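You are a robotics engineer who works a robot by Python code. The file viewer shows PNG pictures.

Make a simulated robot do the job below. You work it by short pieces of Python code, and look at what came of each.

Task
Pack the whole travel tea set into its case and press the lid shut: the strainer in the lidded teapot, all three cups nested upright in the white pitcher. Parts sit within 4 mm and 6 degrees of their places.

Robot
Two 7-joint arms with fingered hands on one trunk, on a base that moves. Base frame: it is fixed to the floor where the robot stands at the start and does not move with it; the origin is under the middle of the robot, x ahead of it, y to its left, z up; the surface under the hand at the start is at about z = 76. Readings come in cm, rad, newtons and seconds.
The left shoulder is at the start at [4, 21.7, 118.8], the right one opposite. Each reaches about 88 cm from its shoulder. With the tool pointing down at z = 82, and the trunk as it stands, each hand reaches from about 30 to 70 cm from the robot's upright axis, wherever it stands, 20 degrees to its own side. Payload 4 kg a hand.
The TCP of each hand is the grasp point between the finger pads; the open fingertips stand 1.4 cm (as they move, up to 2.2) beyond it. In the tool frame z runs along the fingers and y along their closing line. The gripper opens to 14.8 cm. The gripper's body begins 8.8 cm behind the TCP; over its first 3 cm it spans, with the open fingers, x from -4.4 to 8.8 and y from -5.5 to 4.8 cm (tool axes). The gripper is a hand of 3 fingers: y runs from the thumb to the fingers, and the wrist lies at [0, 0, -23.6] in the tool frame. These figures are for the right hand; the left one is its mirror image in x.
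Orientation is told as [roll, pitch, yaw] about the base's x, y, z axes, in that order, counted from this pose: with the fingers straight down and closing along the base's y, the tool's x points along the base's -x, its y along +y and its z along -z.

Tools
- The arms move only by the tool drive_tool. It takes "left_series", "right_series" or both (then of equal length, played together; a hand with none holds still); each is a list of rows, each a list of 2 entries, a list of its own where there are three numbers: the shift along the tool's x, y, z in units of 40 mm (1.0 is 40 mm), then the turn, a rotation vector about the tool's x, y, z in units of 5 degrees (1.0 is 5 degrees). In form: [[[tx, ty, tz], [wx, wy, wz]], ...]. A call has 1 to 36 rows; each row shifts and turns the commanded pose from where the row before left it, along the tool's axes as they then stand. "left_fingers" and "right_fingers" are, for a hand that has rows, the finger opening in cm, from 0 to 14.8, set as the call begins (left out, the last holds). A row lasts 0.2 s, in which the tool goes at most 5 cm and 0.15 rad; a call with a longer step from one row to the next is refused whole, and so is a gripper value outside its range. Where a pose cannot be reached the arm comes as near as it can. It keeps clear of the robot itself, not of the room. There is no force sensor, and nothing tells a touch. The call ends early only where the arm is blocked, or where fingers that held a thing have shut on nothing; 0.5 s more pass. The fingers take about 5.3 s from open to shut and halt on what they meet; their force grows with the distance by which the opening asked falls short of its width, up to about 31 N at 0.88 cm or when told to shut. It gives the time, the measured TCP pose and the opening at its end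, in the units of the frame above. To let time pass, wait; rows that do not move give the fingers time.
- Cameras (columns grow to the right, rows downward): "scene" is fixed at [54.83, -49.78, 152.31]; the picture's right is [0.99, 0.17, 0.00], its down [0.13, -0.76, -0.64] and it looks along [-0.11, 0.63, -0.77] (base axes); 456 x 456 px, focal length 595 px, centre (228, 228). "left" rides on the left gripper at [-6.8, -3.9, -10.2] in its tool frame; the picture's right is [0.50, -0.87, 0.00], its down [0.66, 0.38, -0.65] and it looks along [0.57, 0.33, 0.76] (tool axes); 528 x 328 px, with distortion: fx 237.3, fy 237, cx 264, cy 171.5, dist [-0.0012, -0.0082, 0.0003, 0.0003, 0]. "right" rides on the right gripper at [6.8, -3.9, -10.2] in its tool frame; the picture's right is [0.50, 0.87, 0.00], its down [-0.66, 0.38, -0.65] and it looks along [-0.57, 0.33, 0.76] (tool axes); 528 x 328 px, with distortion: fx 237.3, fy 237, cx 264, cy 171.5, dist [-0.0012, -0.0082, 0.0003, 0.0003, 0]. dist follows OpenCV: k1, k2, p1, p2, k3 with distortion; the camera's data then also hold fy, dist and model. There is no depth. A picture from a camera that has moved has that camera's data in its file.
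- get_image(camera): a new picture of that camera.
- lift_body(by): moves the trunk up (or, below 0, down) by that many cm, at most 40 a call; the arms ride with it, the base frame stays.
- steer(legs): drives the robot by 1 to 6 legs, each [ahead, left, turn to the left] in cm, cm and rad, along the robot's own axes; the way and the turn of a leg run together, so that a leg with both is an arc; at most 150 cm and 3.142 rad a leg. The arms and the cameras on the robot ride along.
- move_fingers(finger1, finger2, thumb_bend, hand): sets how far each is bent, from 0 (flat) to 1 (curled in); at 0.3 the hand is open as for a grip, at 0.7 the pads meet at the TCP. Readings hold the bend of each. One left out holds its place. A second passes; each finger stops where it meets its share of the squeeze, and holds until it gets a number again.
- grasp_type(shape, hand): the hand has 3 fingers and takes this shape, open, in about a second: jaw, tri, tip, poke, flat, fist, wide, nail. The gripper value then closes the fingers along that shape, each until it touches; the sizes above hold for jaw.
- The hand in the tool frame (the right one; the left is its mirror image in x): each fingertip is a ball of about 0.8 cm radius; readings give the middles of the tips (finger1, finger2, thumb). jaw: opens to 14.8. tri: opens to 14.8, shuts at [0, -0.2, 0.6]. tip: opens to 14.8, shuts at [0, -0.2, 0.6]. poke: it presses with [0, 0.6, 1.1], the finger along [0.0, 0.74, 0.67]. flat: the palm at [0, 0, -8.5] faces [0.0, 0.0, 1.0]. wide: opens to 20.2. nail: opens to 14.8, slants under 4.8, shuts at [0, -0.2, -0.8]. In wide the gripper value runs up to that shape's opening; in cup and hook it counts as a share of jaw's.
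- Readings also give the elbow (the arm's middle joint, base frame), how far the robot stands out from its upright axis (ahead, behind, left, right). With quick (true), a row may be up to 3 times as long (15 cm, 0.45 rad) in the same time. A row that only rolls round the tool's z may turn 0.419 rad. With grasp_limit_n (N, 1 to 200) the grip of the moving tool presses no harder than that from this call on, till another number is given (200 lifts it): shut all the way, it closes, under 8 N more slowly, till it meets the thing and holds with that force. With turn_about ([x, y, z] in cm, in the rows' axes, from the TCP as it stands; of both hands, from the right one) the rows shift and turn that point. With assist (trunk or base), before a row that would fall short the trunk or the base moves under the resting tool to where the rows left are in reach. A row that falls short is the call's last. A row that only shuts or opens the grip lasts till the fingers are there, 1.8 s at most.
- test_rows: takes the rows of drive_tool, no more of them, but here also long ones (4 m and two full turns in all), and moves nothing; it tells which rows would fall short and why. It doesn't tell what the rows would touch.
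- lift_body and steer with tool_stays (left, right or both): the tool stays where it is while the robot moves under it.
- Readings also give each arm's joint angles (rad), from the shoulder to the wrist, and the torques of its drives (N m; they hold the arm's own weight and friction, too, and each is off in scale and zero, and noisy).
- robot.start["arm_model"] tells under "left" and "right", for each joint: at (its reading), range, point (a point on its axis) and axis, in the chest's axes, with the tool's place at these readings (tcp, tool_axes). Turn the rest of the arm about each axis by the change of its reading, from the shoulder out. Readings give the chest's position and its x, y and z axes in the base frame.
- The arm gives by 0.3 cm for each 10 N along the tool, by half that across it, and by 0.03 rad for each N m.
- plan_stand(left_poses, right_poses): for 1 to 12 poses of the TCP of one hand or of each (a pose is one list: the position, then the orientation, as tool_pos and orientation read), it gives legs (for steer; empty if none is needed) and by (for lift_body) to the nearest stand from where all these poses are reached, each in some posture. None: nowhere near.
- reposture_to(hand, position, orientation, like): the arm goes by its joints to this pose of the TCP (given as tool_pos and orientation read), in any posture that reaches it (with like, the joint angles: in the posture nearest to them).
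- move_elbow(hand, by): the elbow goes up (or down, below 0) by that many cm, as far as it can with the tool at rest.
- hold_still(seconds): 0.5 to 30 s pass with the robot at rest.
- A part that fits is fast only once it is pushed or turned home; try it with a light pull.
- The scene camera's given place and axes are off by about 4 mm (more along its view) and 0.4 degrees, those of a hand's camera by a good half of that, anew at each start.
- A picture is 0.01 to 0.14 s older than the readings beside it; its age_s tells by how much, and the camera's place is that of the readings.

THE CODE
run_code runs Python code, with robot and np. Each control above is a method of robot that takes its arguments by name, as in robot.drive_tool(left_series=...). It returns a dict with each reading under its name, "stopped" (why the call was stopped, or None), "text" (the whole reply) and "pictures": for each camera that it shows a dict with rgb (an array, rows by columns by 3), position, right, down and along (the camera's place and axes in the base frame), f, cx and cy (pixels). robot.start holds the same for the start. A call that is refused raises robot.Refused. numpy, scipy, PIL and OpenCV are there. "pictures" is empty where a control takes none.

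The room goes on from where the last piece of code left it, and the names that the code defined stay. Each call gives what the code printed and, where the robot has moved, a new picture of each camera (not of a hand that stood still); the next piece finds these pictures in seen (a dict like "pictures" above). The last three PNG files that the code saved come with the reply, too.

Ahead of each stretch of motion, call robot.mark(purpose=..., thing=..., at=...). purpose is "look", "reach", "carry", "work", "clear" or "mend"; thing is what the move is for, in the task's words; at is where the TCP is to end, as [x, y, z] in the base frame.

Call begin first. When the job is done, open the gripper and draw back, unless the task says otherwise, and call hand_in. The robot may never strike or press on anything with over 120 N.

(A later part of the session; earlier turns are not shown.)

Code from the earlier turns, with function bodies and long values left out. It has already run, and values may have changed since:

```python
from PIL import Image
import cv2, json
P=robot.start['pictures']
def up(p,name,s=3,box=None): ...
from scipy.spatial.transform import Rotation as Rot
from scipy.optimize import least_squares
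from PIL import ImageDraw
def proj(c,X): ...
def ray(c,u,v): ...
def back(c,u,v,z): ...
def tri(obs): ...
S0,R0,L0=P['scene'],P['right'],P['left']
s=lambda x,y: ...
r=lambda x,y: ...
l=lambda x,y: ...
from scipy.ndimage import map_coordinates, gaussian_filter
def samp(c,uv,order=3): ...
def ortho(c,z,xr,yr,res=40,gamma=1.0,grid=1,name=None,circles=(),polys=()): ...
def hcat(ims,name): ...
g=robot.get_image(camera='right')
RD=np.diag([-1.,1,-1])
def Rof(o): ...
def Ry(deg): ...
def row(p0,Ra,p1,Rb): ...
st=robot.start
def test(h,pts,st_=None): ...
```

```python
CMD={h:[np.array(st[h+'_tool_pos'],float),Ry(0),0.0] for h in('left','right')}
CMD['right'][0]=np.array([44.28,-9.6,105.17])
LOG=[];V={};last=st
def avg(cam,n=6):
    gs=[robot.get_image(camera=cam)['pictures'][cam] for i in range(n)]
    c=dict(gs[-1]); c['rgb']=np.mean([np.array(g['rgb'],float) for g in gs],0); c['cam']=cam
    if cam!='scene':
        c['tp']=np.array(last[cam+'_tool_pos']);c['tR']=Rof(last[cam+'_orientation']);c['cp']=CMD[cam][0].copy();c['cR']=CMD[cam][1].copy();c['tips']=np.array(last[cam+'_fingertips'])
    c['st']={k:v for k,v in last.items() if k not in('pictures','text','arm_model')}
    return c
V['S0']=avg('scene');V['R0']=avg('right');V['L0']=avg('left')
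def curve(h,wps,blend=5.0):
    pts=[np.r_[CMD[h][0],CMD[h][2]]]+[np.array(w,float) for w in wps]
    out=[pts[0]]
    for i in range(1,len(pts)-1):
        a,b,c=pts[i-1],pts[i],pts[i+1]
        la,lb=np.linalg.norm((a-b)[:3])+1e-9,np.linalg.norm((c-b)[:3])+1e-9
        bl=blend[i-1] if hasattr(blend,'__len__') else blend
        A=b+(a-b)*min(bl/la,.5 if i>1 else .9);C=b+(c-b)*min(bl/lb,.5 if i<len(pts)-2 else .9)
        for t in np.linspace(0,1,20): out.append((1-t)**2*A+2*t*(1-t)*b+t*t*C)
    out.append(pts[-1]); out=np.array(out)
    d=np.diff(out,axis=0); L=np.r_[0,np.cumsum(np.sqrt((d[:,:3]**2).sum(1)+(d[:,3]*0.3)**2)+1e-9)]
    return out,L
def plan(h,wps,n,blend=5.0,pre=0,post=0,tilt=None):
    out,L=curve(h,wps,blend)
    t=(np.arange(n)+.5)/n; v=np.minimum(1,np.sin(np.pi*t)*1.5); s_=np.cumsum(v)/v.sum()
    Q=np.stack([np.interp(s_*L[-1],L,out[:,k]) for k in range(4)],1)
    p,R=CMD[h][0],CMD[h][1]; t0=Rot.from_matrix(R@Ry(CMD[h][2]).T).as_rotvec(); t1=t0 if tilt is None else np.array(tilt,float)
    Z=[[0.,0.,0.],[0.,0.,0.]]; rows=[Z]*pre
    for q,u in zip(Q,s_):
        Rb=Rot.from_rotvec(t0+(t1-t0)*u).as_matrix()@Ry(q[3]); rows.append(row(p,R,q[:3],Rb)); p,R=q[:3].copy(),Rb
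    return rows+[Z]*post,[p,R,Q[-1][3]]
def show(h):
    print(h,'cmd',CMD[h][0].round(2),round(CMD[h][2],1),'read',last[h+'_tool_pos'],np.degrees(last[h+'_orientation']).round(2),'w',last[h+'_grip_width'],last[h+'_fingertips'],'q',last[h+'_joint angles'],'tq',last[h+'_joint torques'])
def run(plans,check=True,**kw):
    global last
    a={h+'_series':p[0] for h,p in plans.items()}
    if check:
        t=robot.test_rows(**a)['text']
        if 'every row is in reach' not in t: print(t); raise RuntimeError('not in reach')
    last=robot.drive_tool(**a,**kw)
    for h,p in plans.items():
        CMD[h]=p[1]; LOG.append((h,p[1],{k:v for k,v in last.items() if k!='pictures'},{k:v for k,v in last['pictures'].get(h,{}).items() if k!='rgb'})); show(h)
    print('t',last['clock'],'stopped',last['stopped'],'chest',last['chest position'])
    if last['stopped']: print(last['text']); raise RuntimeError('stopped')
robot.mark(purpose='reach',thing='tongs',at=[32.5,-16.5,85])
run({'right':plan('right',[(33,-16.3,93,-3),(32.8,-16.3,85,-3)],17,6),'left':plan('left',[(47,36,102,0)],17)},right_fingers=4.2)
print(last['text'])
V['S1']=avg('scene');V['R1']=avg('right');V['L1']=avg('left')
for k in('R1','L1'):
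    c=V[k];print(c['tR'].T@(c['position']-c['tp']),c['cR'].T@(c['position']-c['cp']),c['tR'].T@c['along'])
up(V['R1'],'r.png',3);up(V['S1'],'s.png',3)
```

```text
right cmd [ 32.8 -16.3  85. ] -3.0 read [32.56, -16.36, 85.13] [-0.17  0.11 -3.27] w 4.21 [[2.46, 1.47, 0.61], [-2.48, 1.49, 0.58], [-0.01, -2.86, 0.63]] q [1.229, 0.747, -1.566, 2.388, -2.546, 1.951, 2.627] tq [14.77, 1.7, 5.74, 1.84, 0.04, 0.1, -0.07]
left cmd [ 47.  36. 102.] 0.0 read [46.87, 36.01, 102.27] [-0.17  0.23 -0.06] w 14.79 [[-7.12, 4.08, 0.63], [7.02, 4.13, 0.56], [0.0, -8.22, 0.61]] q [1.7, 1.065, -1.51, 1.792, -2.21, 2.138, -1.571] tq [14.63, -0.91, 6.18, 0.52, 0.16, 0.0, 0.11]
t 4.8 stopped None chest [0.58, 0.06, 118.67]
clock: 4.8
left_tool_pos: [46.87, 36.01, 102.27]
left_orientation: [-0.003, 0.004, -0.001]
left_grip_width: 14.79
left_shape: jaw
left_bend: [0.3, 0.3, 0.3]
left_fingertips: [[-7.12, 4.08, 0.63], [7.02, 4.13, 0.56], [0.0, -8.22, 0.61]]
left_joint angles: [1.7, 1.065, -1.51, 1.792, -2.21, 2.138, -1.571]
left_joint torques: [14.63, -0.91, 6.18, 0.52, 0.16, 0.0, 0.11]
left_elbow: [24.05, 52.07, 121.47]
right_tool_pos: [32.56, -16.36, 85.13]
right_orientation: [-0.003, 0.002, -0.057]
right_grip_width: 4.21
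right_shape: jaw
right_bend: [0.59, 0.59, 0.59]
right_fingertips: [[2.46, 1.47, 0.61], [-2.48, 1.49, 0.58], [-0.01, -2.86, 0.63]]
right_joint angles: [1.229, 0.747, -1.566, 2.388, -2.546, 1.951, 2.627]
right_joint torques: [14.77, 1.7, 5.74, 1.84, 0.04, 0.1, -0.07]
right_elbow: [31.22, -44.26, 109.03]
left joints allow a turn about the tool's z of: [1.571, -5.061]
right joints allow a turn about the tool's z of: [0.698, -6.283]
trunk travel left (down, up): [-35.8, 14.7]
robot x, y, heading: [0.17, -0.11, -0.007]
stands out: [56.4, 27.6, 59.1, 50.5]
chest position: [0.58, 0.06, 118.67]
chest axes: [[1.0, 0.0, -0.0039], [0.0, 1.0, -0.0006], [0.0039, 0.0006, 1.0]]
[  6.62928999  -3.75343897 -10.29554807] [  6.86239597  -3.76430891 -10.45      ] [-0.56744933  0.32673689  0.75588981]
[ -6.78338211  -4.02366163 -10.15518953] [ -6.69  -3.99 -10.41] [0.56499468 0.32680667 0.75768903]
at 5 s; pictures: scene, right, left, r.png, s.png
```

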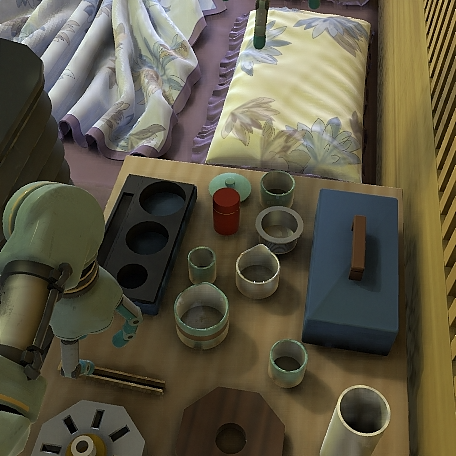

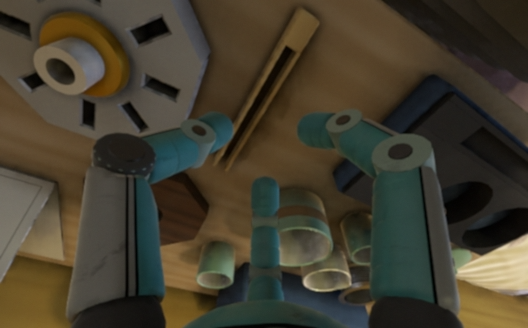

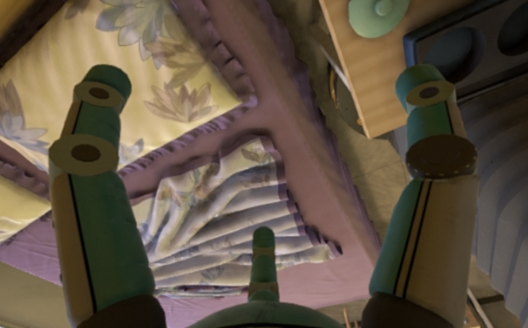

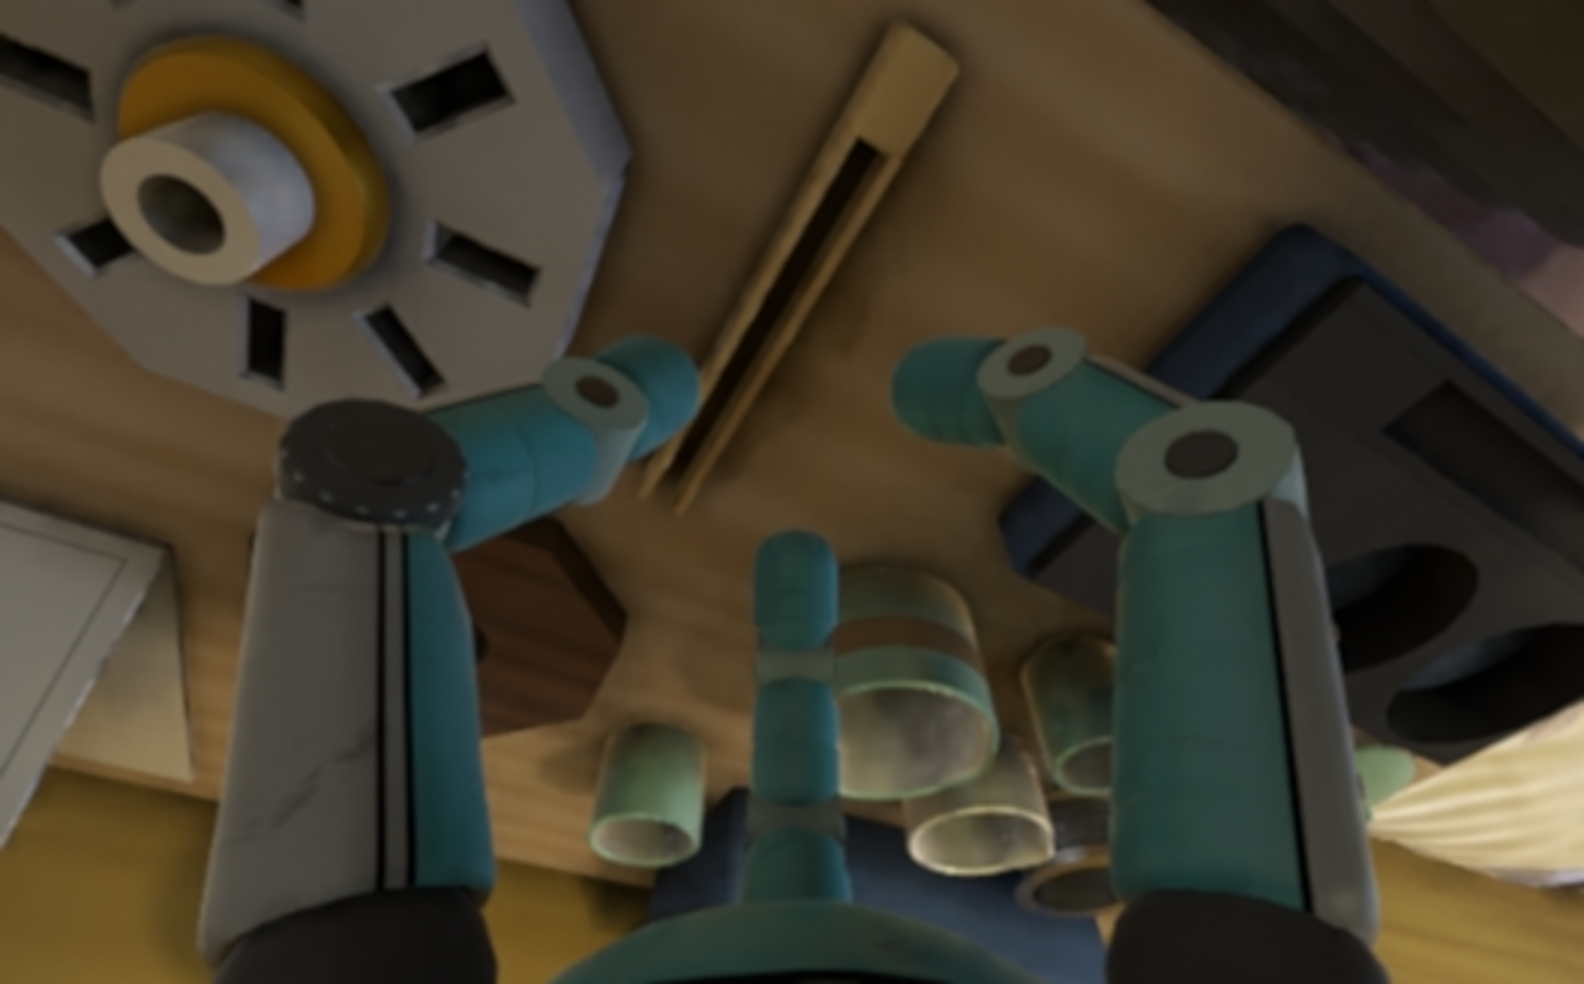

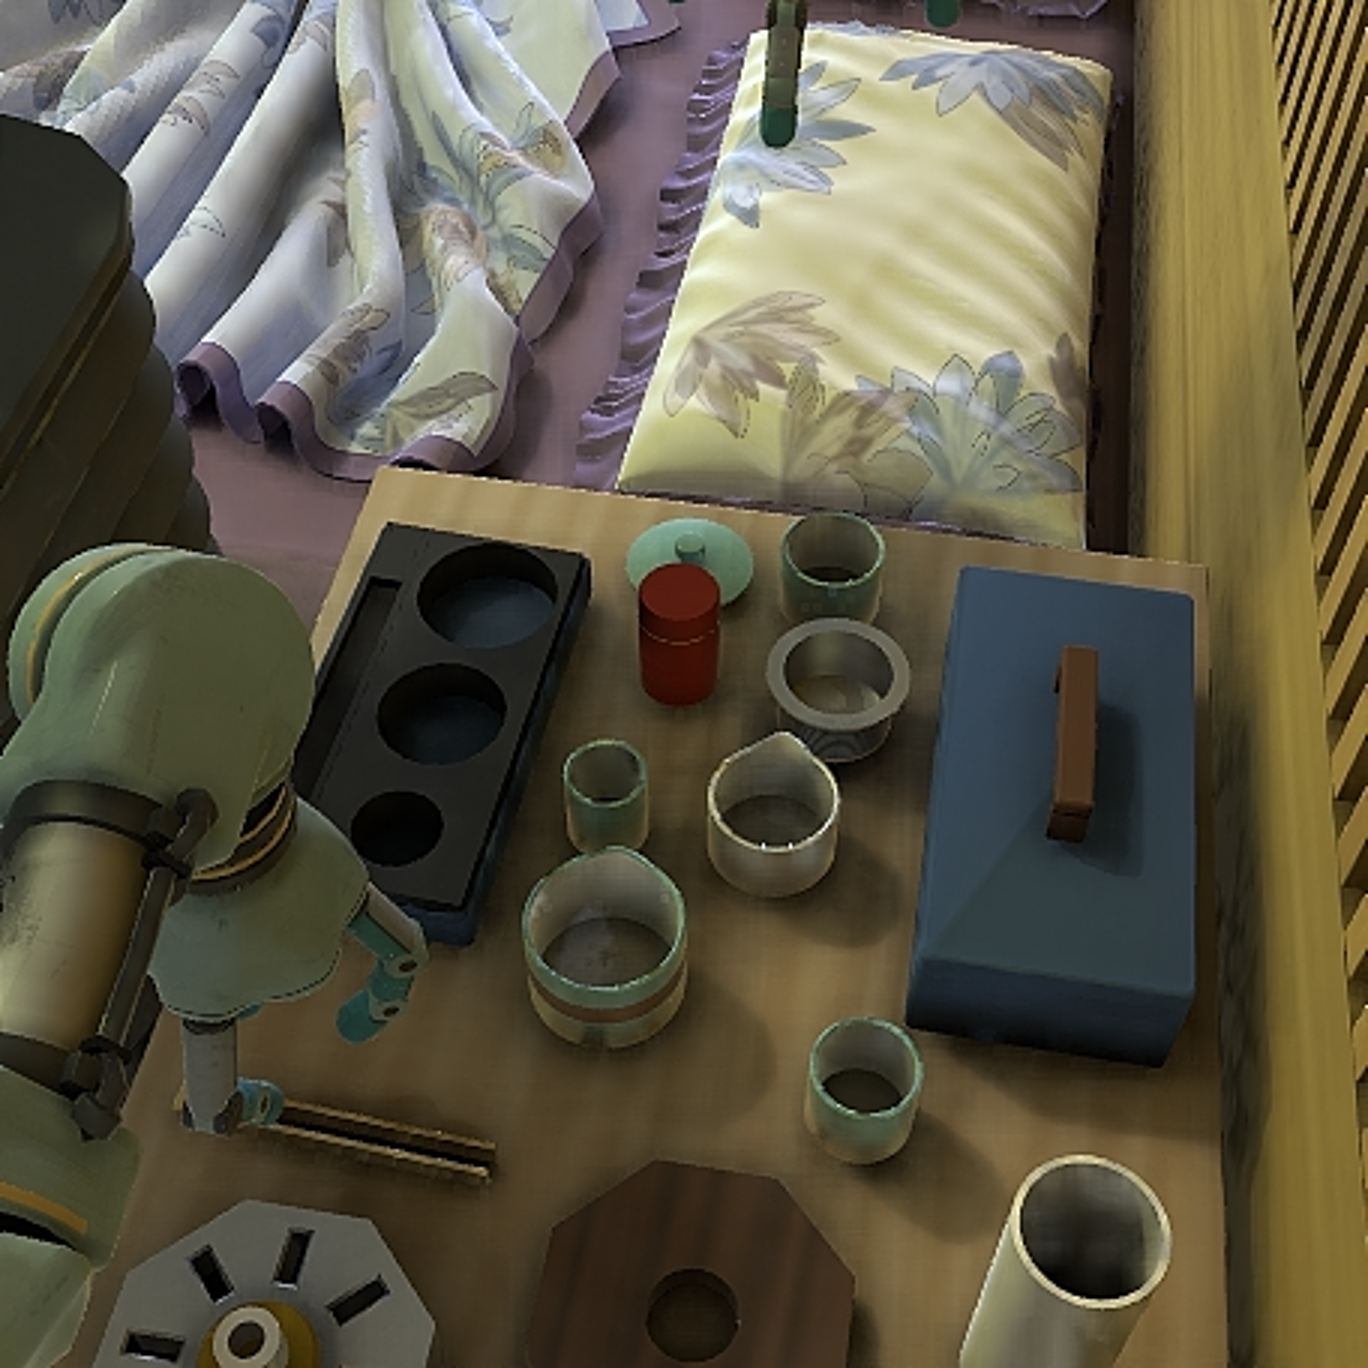

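```python
def nomcam(h,c):
    m=1 if h=='right' else -1
    az=np.radians(30); el=np.arctan2(0.654,0.7565)
    al=np.array([-m*np.cos(az)*np.sin(el),np.sin(az)*np.sin(el),np.cos(el)]); ri=np.array([.5,m*np.cos(az),0]); dn=np.cross(al,ri)
    d=dict(c); d.update(position=np.array([6.78*m,-3.915,-10.2]),right=ri,down=dn,along=al); return d
def ball(c,X,r,n=60):
    X=np.array(X,float); v=X-c['position']; D=np.linalg.norm(v); v/=D
    a=np.cross(v,c['down']);a/=np.linalg.norm(a);b=np.cross(v,a);t=np.linspace(0,2*np.pi,n)
    return X-v*r*r/D+r*np.sqrt(1-r*r/D/D)*(np.outer(np.cos(t),a)+np.outer(np.sin(t),b))
def circ(x,y,z,r,n=90,a0=0,a1=360):
    t=np.radians(np.linspace(a0,a1,n)); return np.stack([x+r*np.cos(t),y+r*np.sin(t),np.full(n,z)],1)
def view(c,box=None,s=4,gamma=0.7,curves=(),pts=(),name=None,ticks=10,dots=False):
    a=255*(np.clip(np.array(c['rgb'],float),0,255)/255)**gamma
    box=box or (0,0,a.shape[1],a.shape[0])
    im=Image.fromarray(a.round().astype(np.uint8)).crop(box); im=im.resize((int(im.width*s),int(im.height*s)),Image.BICUBIC); d=ImageDraw.Draw(im)
    cols=[(255,0,0),(0,255,0),(0,200,255),(255,0,255),(255,255,0)]
    for i,cv in enumerate(curves):
        uv=(proj(c,cv)-box[:2])*s-.5
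        if dots:
            for u,v in uv: d.rectangle([u-.5,v-.5,u+.5,v+.5],fill=cols[i%5])
        else: d.line([tuple(q) for q in uv],fill=cols[i%5])
    for u,v in pts:
        u,v=(u-box[0])*s-.5,(v-box[1])*s-.5; d.rectangle([u-1,v-1,u+1,v+1],fill=(255,255,0))
    if ticks:
        for u in range(int(np.ceil(box[0]/ticks))*ticks,box[2],ticks): d.line([((u-box[0])*s,0),((u-box[0])*s,6)],fill=(255,255,0)); d.text(((u-box[0])*s+2,4),str(u),fill=(255,255,0))
        for v in range(int(np.ceil(box[1]/ticks))*ticks,box[3],ticks): d.line([(0,(v-box[1])*s),(6,(v-box[1])*s)],fill=(255,255,0)); d.text((8,(v-box[1])*s-4),str(v),fill=(255,255,0))
    if name: im.save(name)
    return im
def vcat(ims,name):
    H=sum(i.height for i in ims);W=max(i.width for i in ims);o=Image.new('RGB',(W,H));y=0
    for i in ims:o.paste(i,(0,y));y+=i.height
    o.save(name)
c=nomcam('right',V['R1']); a=view(c,(170,0,370,210),6,curves=[ball(c,t,.8) for t in c['tips']],dots=True,name='a.png')
ims=[]
for k,h in(('R0','right'),('L0','left')):
    c=nomcam(h,V[k]); ims.append(view(c,(50,40,480,260),3,curves=[ball(c,t,.8) for t in c['tips']],dots=True,ticks=0))
vcat(ims,'b.png')
def tipsw(s_,h): return np.array(s_[h+'_tool_pos'])+np.array(s_[h+'_fingertips'])@Rof(s_[h+'_orientation']).T
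hcat([view(V['S0'],(150,170,290,300),5,curves=[ball(S0,t,.8,30) for t in tipsw(st,'right')],dots=True),view(V['S1'],(50,300,180,410),5,curves=[ball(S0,t,.8,30) for t in tipsw(last,'right')],dots=True),view(V['S1'],(240,0,330,70),5,curves=[ball(S0,t,.8,30) for t in tipsw(last,'left')],dots=True)],'c.png')
```

```text
at 5 s; pictures: a.png, b.png, c.png
```

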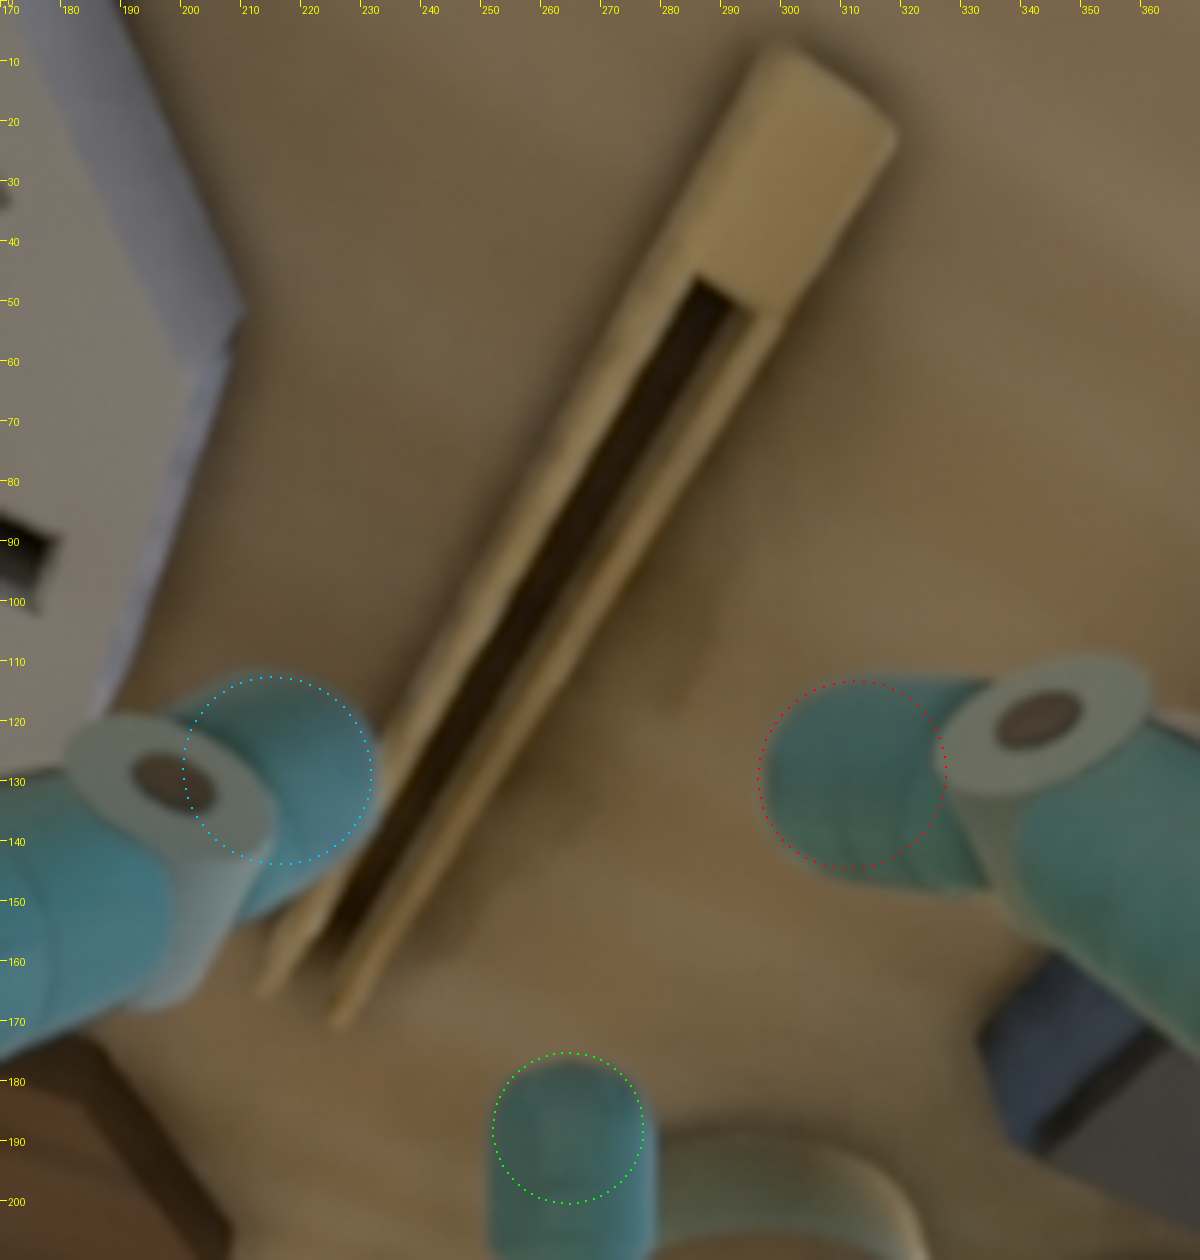

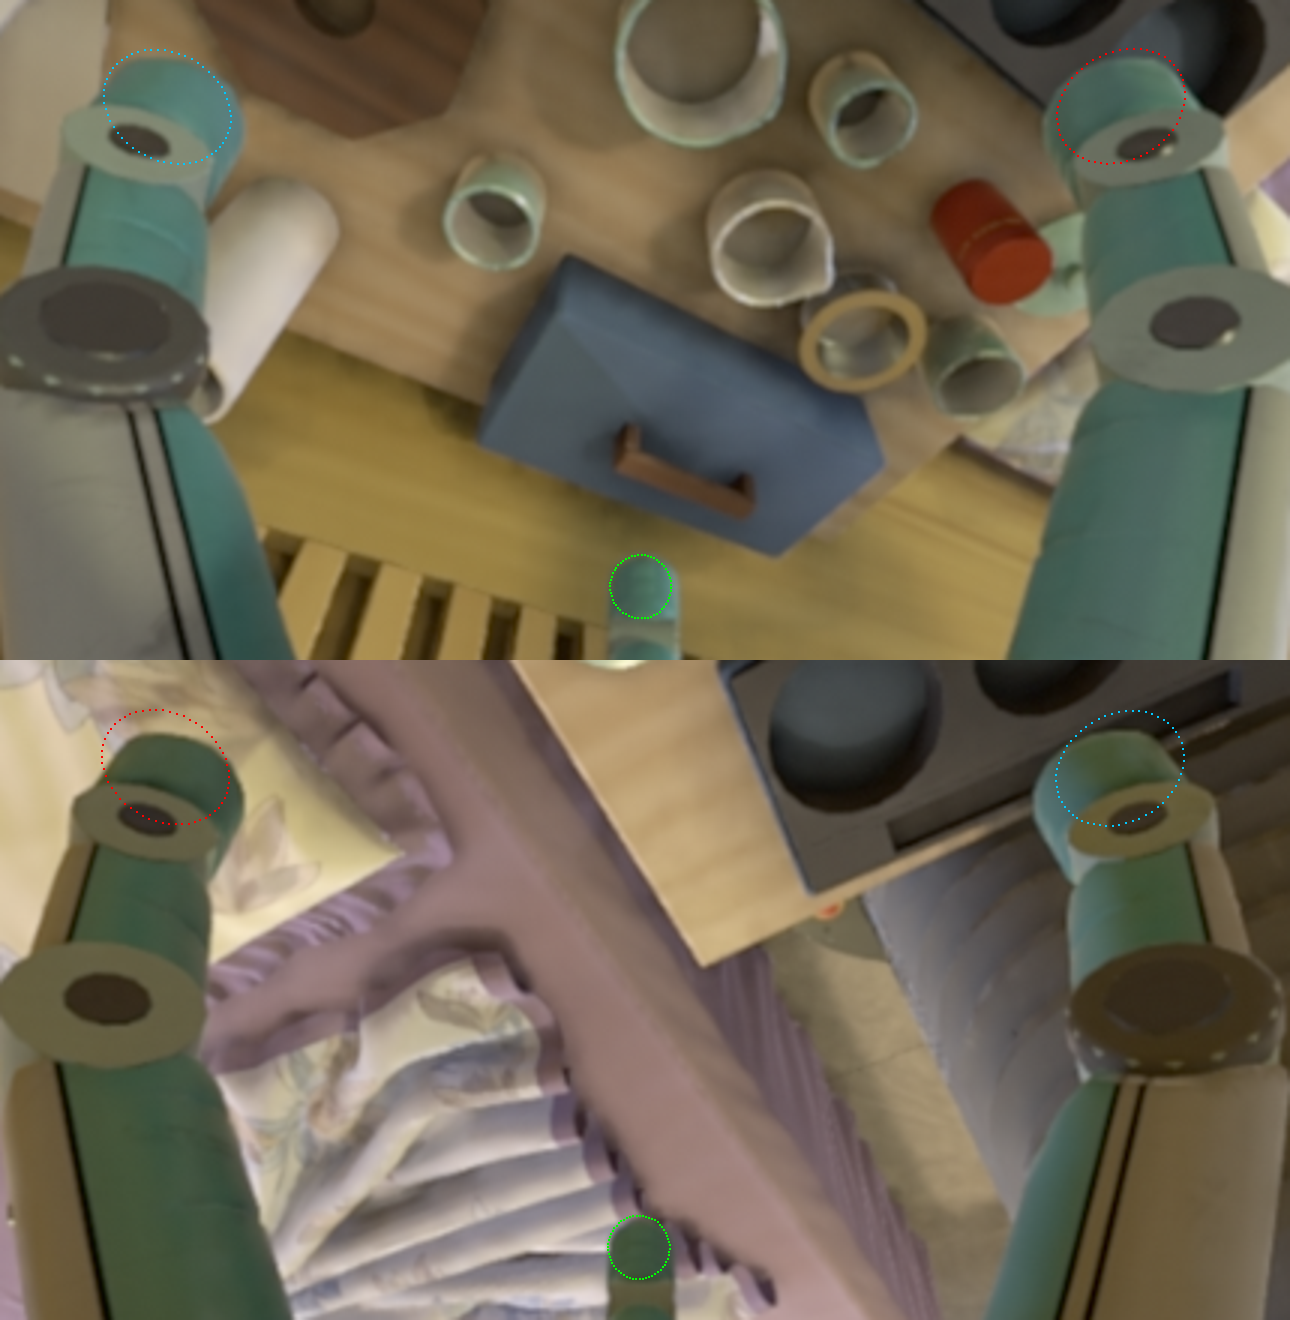

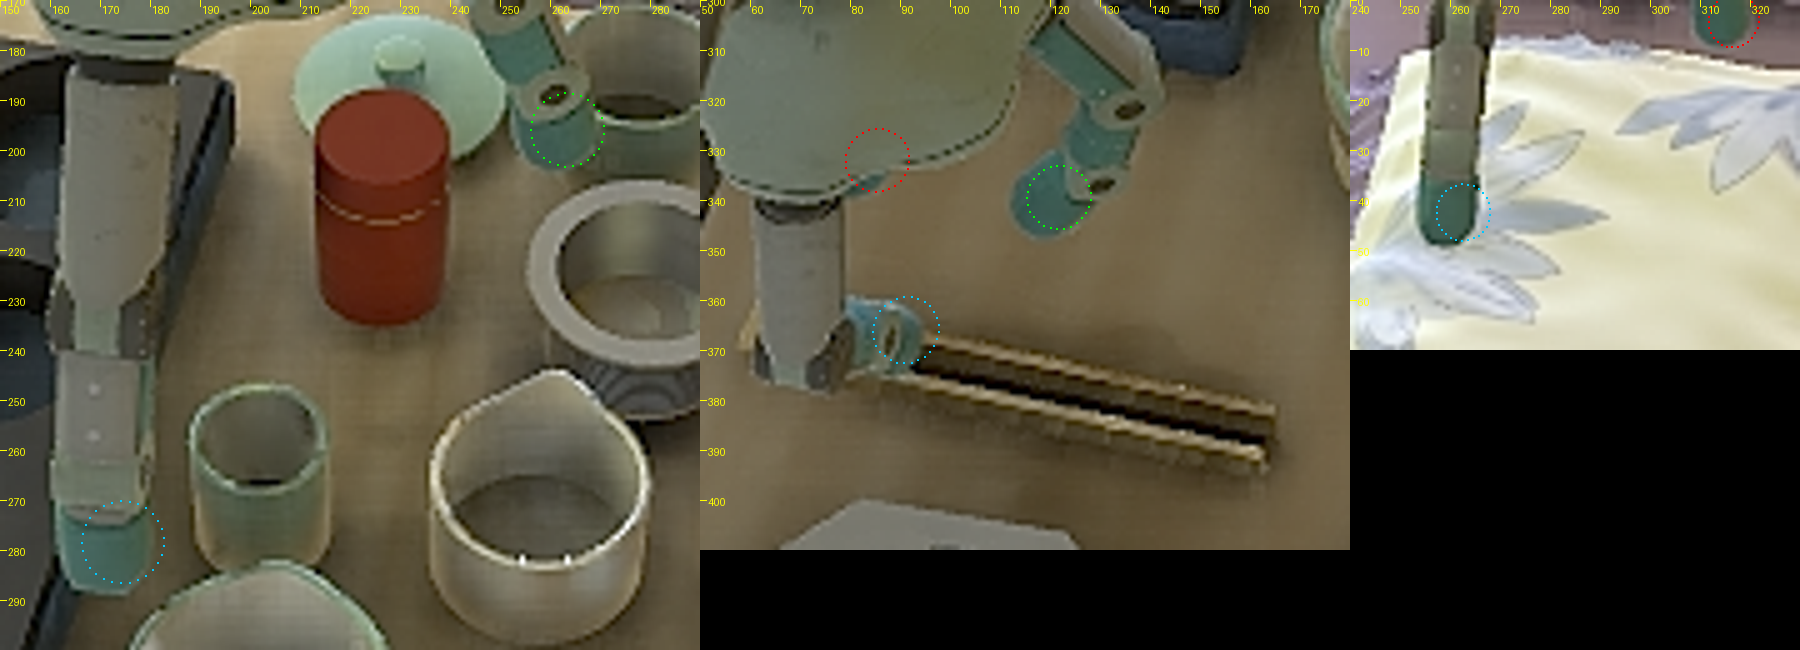

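```python
PAR={};PRI={};OBS={}
def par(n,v,sig,mean=None):
    PAR[n]=np.array(v,float);PRI[n]=(np.array(v if mean is None else mean,float),np.array(sig,float)*np.ones(len(v)))
par('m_scene',[0]*6,[.4,.4,.7,.007,.007,.007])
for h in('left','right'): par('m_'+h,[0]*6,[.2]*3+[.004]*3); par('b_'+h,[0]*6,[.1]*3+[.002]*3)
def addview(k):
    if V[k]['cam']!='scene': par('v_'+k,[0]*6,[.05]*3+[.0012]*3)
for k in V: addview(k)
def rv(w):
    th=np.sqrt(w@w)
    if th<1e-12: return np.eye(3)
    K=np.array([[0,-w[2],w[1]],[w[2],0,-w[0]],[-w[1],w[0],0]])/th
    return np.eye(3)+np.sin(th)*K+(1-np.cos(th))*K@K
def axes(c): return np.stack([c['right'],c['down'],c['along']],1)
NOM={h:(nomcam(h,{})['position'],axes(nomcam(h,{}))) for h in('left','right')}
def tool(k):
    c=V[k];h=c['cam']
    if 'T0' not in c:
        U,_,Vt=np.linalg.svd(axes(c)@NOM[h][1].T);R=U@Vt; c['T0']=(c['position']-R@NOM[h][0],R)
    p,R=c['T0']; d=PAR['v_'+k]+PAR['b_'+h]
    return p+d[:3],rv(d[3:])@R
def cam(k):
    c=V[k];h=c['cam'];m=PAR['m_'+h]
    if h=='scene': p,A=c['position'],axes(c)
    else:
        tp,R=tool(k);p,A=tp+R@NOM[h][0],R@NOM[h][1]
    p=p+A@m[:3];A=A@rv(m[3:]);d=dict(c);d.update(position=p,right=A[:,0],down=A[:,1],along=A[:,2]);return d
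# an observation: view, f(cam)->points, uv, normals, sigma
def res1(o,C):
    c=C[o['v']]; d=proj(c,o['f'](c)[o['i']])-o['uv']
    return (d.ravel() if o['n'] is None else (d*o['n']).sum(1))
EXTRA={}
def solve(free=None,keys=None,verbose=True):
    free=list(free or PAR); keys=list(keys or OBS); sz=np.cumsum([0]+[len(PAR[n]) for n in free]); vs={OBS[k]['v'] for k in keys}
    sg=np.concatenate([PRI[n][1] for n in free]); mu=np.concatenate([PRI[n][0] for n in free])
    def F(x):
        for i,n in enumerate(free): PAR[n]=x[sz[i]:sz[i+1]].copy()
        C={v:cam(v) for v in vs}; out=[(x-mu)/sg]
        for k in keys:
            o=OBS[k];r_=res1(o,C);c_=o.get('c',0.5); out.append(np.sign(r_)*c_*np.sqrt(np.log1p((r_/c_)**2))/o['s'])
        for f in EXTRA.values(): out.append(np.atleast_1d(f()))
        return np.concatenate(out)
    R_=least_squares(F,np.concatenate([PAR[n] for n in free]),x_scale=np.minimum(sg,.3),max_nfev=25); F(R_.x)
    sd=np.sqrt(np.diag(np.linalg.inv(R_.jac.T@R_.jac)))
    if verbose:
        for i,n in enumerate(free):
            if not n.startswith('p_'): print(n,PAR[n].round(4 if n[1]=='_' else 2),'+-',sd[sz[i]:sz[i+1]].round(3 if n[1]=='_' else 2))
def report(keys=None):
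    C={v:cam(v) for v in V if V[v]['cam']=='scene' or 'v_'+v in PAR}
    print('; '.join('%s %.2f/%.2f'%(k,np.median(res1(OBS[k],C)),np.median(np.abs(res1(OBS[k],C)))) for k in (keys or OBS)))
def pobs(key,v,f,uv,s=.7): OBS[key]=dict(v=v,f=lambda c:np.atleast_2d(f(c)),i=slice(None),uv=np.atleast_2d(np.array(uv,float)),n=None,s=s,c=3*s)
def point(name,obs,s=.8):
    par('p_'+name,tri([(cam(v),u,w) for v,u,w in obs])[0],5)
    for v,u,w in obs: pobs('p_'+name+':'+v,v,lambda c,n='p_'+name:PAR[n],(u,w),s)
np.set_printoptions(suppress=True,linewidth=200)
o_=lambda k,c,x,y,z:(k,*proj(c,[x,y,z])[0])
point('mid',[o_('S1',S0,32.03,6.17,78.8),o_('R0',R0,33.3,6.35,78.8),o_('L0',L0,32.4,6.17,78.8)])
point('cA',[o_('S1',S0,41.78,1.75,81.5),o_('R0',R0,42.72,2.35,81.5)])
point('cB',[o_('S1',S0,56.2,-12.0,81.5),o_('R0',R0,56.8,-11.35,81.5),('R1',645/3,839/3)])
point('str',[o_('S1',S0,52.45,10.17,81.5),o_('R0',R0,52.9,10.68,81.5)])
point('pit',[o_('S1',S0,50.25,1.68,81.5),o_('R0',R0,50.8,2.35,81.5),('R1',980/3,840/3)])
point('tabc',[('S1',381/3,465/3),('L0',50+703/3,40+(968-660)/3),('L1',369.5,138)])
point('knob',[('S1',230,180.5),('L0',252.8,12.5),('L1',383.5,7.5)],1.2)
point('tg1',[('S1',164.5,382),('R1',226.6,171.5)])
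point('tg2',[('S1',162.5,390.8),('R1',213.6,166)])
point('tg3',[('S0',222/3,1100/3),('R1',290.5,48.5)],1.)
point('fc',[('S1',464/3,905/3),('R0',180+562/4,38/4),('R1',342.5,192.3)])
point('oct',[('S1',253/3,1200/3),('R1',202,61)],3)
del OBS['p_oct:S1'],OBS['p_oct:R1'],PAR['p_oct']
point('sl1',[('S1',295/3,1256/3),('R1',484/3,262/3)])
point('sl2',[('S1',358/3,1299/3),('R1',400/3,350/3)])
point('sl3',[('S1',210/3,1274/3),('R1',447/3,90/3)])
point('hub',[('S1',246/3,1337/3),('R1',180/3,213/3)])
def tipf(k,i): return lambda c:tool(k)[0]+tool(k)[1]@V[k]['tips'][i]
pobs('t0a','S0',tipf('R0',2),(170.9,279.6));pobs('t0b','S0',tipf('R0',1),(260.4,195.8))
pobs('t1a','S1',tipf('R1',1),(119,340.5));pobs('t1b','S1',tipf('R1',2),(87.5,367.4));pobs('t1c','S1',tipf('L1',2),(259.3,43.3))
pobs('r1a','R1',tipf('R1',0),(313.2,129.6));pobs('r1b','R1',tipf('R1',1),(265.5,189.4));pobs('r1c','R1',tipf('R1',2),(216.3,128.6))
solve();report()
for n in PAR:
    if n.startswith('p_'):print(n,PAR[n].round(2))
```

```text
m_scene [ 0.1489 -0.2892  0.4601 -0.0019  0.0057  0.0014] +- [0.225 0.221 0.223 0.003 0.003 0.003]
m_left [-0.0411 -0.1039 -0.1117  0.0016  0.0004  0.0002] +- [0.177 0.155 0.185 0.003 0.004 0.004]
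b_left [ 0.0783 -0.0108 -0.0032 -0.0002 -0.0002  0.0002] +- [0.09  0.096 0.094 0.002 0.002 0.002]
m_right [-0.0789  0.0402 -0.0141  0.0051  0.0041 -0.0004] +- [0.05  0.048 0.083 0.003 0.003 0.003]
b_right [-0.086  -0.0126  0.0016  0.0003  0.0013  0.001 ] +- [0.087 0.094 0.092 0.002 0.002 0.002]
v_R0 [-0.0487 -0.0166 -0.0074 -0.0001  0.0006  0.0001] +- [0.045 0.046 0.048 0.001 0.001 0.001]
v_L0 [ 0.0178 -0.0045 -0.0099 -0.0001 -0.0004  0.0001] +- [0.048 0.048 0.05  0.001 0.001 0.001]
v_R1 [ 0.0272  0.0134  0.0078  0.0002 -0.0001  0.0002] +- [0.046 0.046 0.048 0.001 0.001 0.001]
v_L1 [ 0.0017  0.0018  0.0091 -0.      0.0003 -0.    ] +- [0.047 0.048 0.049 0.001 0.001 0.001]
p_mid:S1 0.25/0.25; p_mid:R0 0.26/0.31; p_mid:L0 -0.15/0.15; p_cA:S1 -0.02/0.33; p_cA:R0 -0.29/0.29; p_cB:S1 0.15/0.15; p_cB:R0 -0.07/0.25; p_cB:R1 0.12/0.12; p_str:S1 -0.03/0.03; p_str:R0 -0.03/0.03; p_pit:S1 0.27/0.27; p_pit:R0 -0.30/0.30; p_pit:R1 0.39/0.39; p_tabc:S1 0.15/0.15; p_tabc:L0 -0.47/0.47; p_tabc:L1 0.63/0.63; p_knob:S1 -0.18/0.18; p_knob:L0 0.08/0.24; p_knob:L1 -0.23/0.24; p_tg1:S1 -0.16/0.35; p_tg1:R1 -0.29/0.29; p_tg2:S1 0.04/0.11; p_tg2:R1 0.09/0.09; p_tg3:S0 0.01/0.10; p_tg3:R1 0.05/0.05; p_fc:S1 0.63/0.63; p_fc:R0 -0.13/0.13; p_fc:R1 0.41/0.41; p_sl1:S1 0.00/0.02; p_sl1:R1 -0.01/0.01; p_sl2:S1 -0.00/0.12; p_sl2:R1 0.07/0.07; p_sl3:S1 0.04/0.14; p_sl3:R1 -0.06/0.06; p_hub:S1 0.09/0.33; p_hub:R1 -0.13/0.13; t0a -0.04/0.14; t0b 0.17/0.17; t1a -0.67/0.67; t1b -0.33/0.33; t1c -0.18/0.18; r1a -0.24/0.58; r1b -0.60/0.60; r1c 0.70/0.70
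p_mid [32.87  6.17 79.12]
p_cA [42.36  2.4  81.11]
p_cB [ 56.74 -11.32  80.8 ]
p_str [53.03 11.52 80.19]
p_pit [50.81  2.74 80.37]
p_tabc [23.61 27.04 75.83]
p_knob [43.75 21.3  78.43]
p_tg1 [ 41.07 -16.17  77.49]
p_tg2 [ 41.07 -17.5   77.42]
p_tg3 [ 28.53 -16.32  77.94]
p_fc [37.17 -5.19 79.01]
p_sl1 [ 34.37 -23.25  79.4 ]
p_sl2 [ 37.48 -24.62  79.51]
p_sl3 [ 31.18 -24.58  79.5 ]
p_hub [ 34.33 -27.69  82.35]
at 5 s; pictures: none, as the robot has not moved
```

```python
def seg(a,b,n=20,t0=0.05,t1=0.95):
    t=np.linspace(t0,t1,n)[:,None]; return np.array(a,float)*(1-t)+np.array(b,float)*t
def eobs(key,v,f,w=2.5,mode='edge',s=0.6,keep=None,minc=0.02):
    c=cam(v); uv=proj(c,f(c)); t=np.gradient(uv,axis=0); ds=np.linalg.norm(t,axis=1); t/=ds[:,None]; n=np.stack([t[:,1],-t[:,0]],1)
    k=np.arange(-w-2,w+2.01,.1); pts=uv[:,None]+k[None,:,None]*n[:,None]
    pr=np.mean([samp(c,pts+a*t[:,None],3) for a in(-.8,0,.8)],0); pr=np.sqrt(np.clip(pr,0,255)+4)
    from scipy.ndimage import gaussian_filter1d as gf
    if mode=='edge': g=np.linalg.norm(gf(pr,4,axis=1,order=1),axis=2)*10
    elif mode=='ridge': g=-gf(pr.sum(2),6,axis=1,order=2,truncate=6)*100
    else: g=mode*gf(pr.sum(2),4,axis=1,order=1)*10
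    m=np.abs(k)<=w; g=g[:,m]; kk=k[m]; j=(g*np.exp(-kk**2/(2*(1.3*w)**2))).argmax(1)
    H,W=c['rgb'].shape[:2]
    ok=(j>0)&(j<len(kk)-1)&(g.max(1)>minc)&(uv[:,0]>3)&(uv[:,1]>3)&(uv[:,0]<W-3)&(uv[:,1]<H-3)
    if 'mask' in V[v]: ok&=~V[v]['mask'][np.clip(uv[:,1],0,H-1).astype(int),np.clip(uv[:,0],0,W-1).astype(int)]
    if keep is not None: ok&=keep(uv)
    i=np.where(ok)[0]
    if len(i)<3: OBS.pop(key,None); return
    OBS[key]=dict(v=v,f=f,i=i,uv=(uv+kk[j][:,None]*n)[i],n=n[i],s=s,c=.5)
def mask(v,polys,sc=3):
    H,W=V[v]['rgb'].shape[:2]; m=np.zeros((H,W),np.uint8)
    for p in polys: cv2.fillPoly(m,[(np.array(p)/sc).round().astype(np.int32)],1)
    V[v]['mask']=cv2.dilate(m,np.ones((5,5),np.uint8))>0
openm=[[(170,984),(130,440),(205,240),(270,175),(350,175),(400,240),(365,340),(365,520),(480,880),(480,984)],[(1140,984),(1140,830),(1235,500),(1190,240),(1240,175),(1320,175),(1380,240),(1465,430),(1420,984)],[(745,984),(755,675),(835,675),(845,984)]]
for k in('R0','L0','L1'): mask(k,openm)
mask('R1',[[(195,984),(260,500),(290,400),(440,400),(640,330),(705,380),(600,510),(460,560),(500,984)],[(1110,984),(1115,530),(1000,450),(890,420),(900,340),(1070,325),(1300,430),(1385,984)],[(745,984),(752,530),(840,530),(850,984)]])
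mask('S1',[[(0,560),(200,540),(315,650),(300,790),(430,940),(400,1040),(290,1120),(130,1250),(0,1368)]])
def rect(p,z=None):
    x,y,a,hw,hl,zz=p[:6]; a=np.radians(a); u=np.array([np.cos(a),np.sin(a),0]);w=np.array([-np.sin(a),np.cos(a),0]); c=np.array([x,y,zz if z is None else z])
    return [c+u*hw*i+w*hl*j for i,j in((1,-1),(1,1),(-1,1),(-1,-1))]
def side(R_,i,n=24,t0=.06,t1=.94): return seg(R_[i],R_[(i+1)%4],n,t0,t1)
def loop(R_): return np.concatenate([side(R_,i,30,0,1) for i in range(4)])
par('tab',[76.0],.5)
par('foam',[31.75,6.95,-3,5.6,12.0,79.0],[2,2,5,1,1,1])
par('pk1',[33.3,14.8,3.85],1);par('pk2',[32.87,6.17,3.33],1);par('pk3',[32.5,-1.3,2.23],1)
par('slot',[27.3,7.3,-3,.88,7.65],[1,1,5,.5,1])
par('tongs',[33.7,-16.55,-93,.72,7.5,77.0],[1,1,5,.3,1,1])
for n,v in dict(cA=[42.36,2.4,81.1,1.87],cB=[56.74,-11.32,80.8,2.3],cC=[52.1,19.9,80.6,2.7],pit=[50.81,2.74,80.4,3.1],pot=[44.1,-6.0,80.8,3.65],strn=[53.03,11.52,80.2,3.75],cad=[44.3,11.8,84.4,2.08]).items(): par(n,v,[2,2,2,1])
zf=lambda:PAR['foam'][5]
pk=lambda n,N=50:circ(*PAR[n][:2],zf(),PAR[n][2],N)
def allcurves(): return [loop(rect(PAR['foam'])),pk('pk1'),pk('pk2'),pk('pk3'),loop(rect(np.r_[PAR['slot'],zf()])),loop(rect(PAR['tongs']))]+[circ(*PAR[n],40) for n in('cA','cB','cC','pit','pot','strn','cad')]+[circ(*PAR[n][:2],PAR['tab'][0],PAR[n][3]+.12,40) for n in('cA','cB','cC','pit','pot')]
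view(cam('S1'),(70,150,330,410),5,.6,allcurves(),name='a.png',dots=True)
view(cam('R0'),(180,0,528,200),4.5,.6,allcurves(),name='b.png',dots=True)
view(cam('R1'),(180,0,528,328),4,.6,allcurves(),name='c.png',dots=True)
```

```text
at 5 s; pictures: a.png, b.png, c.png
```

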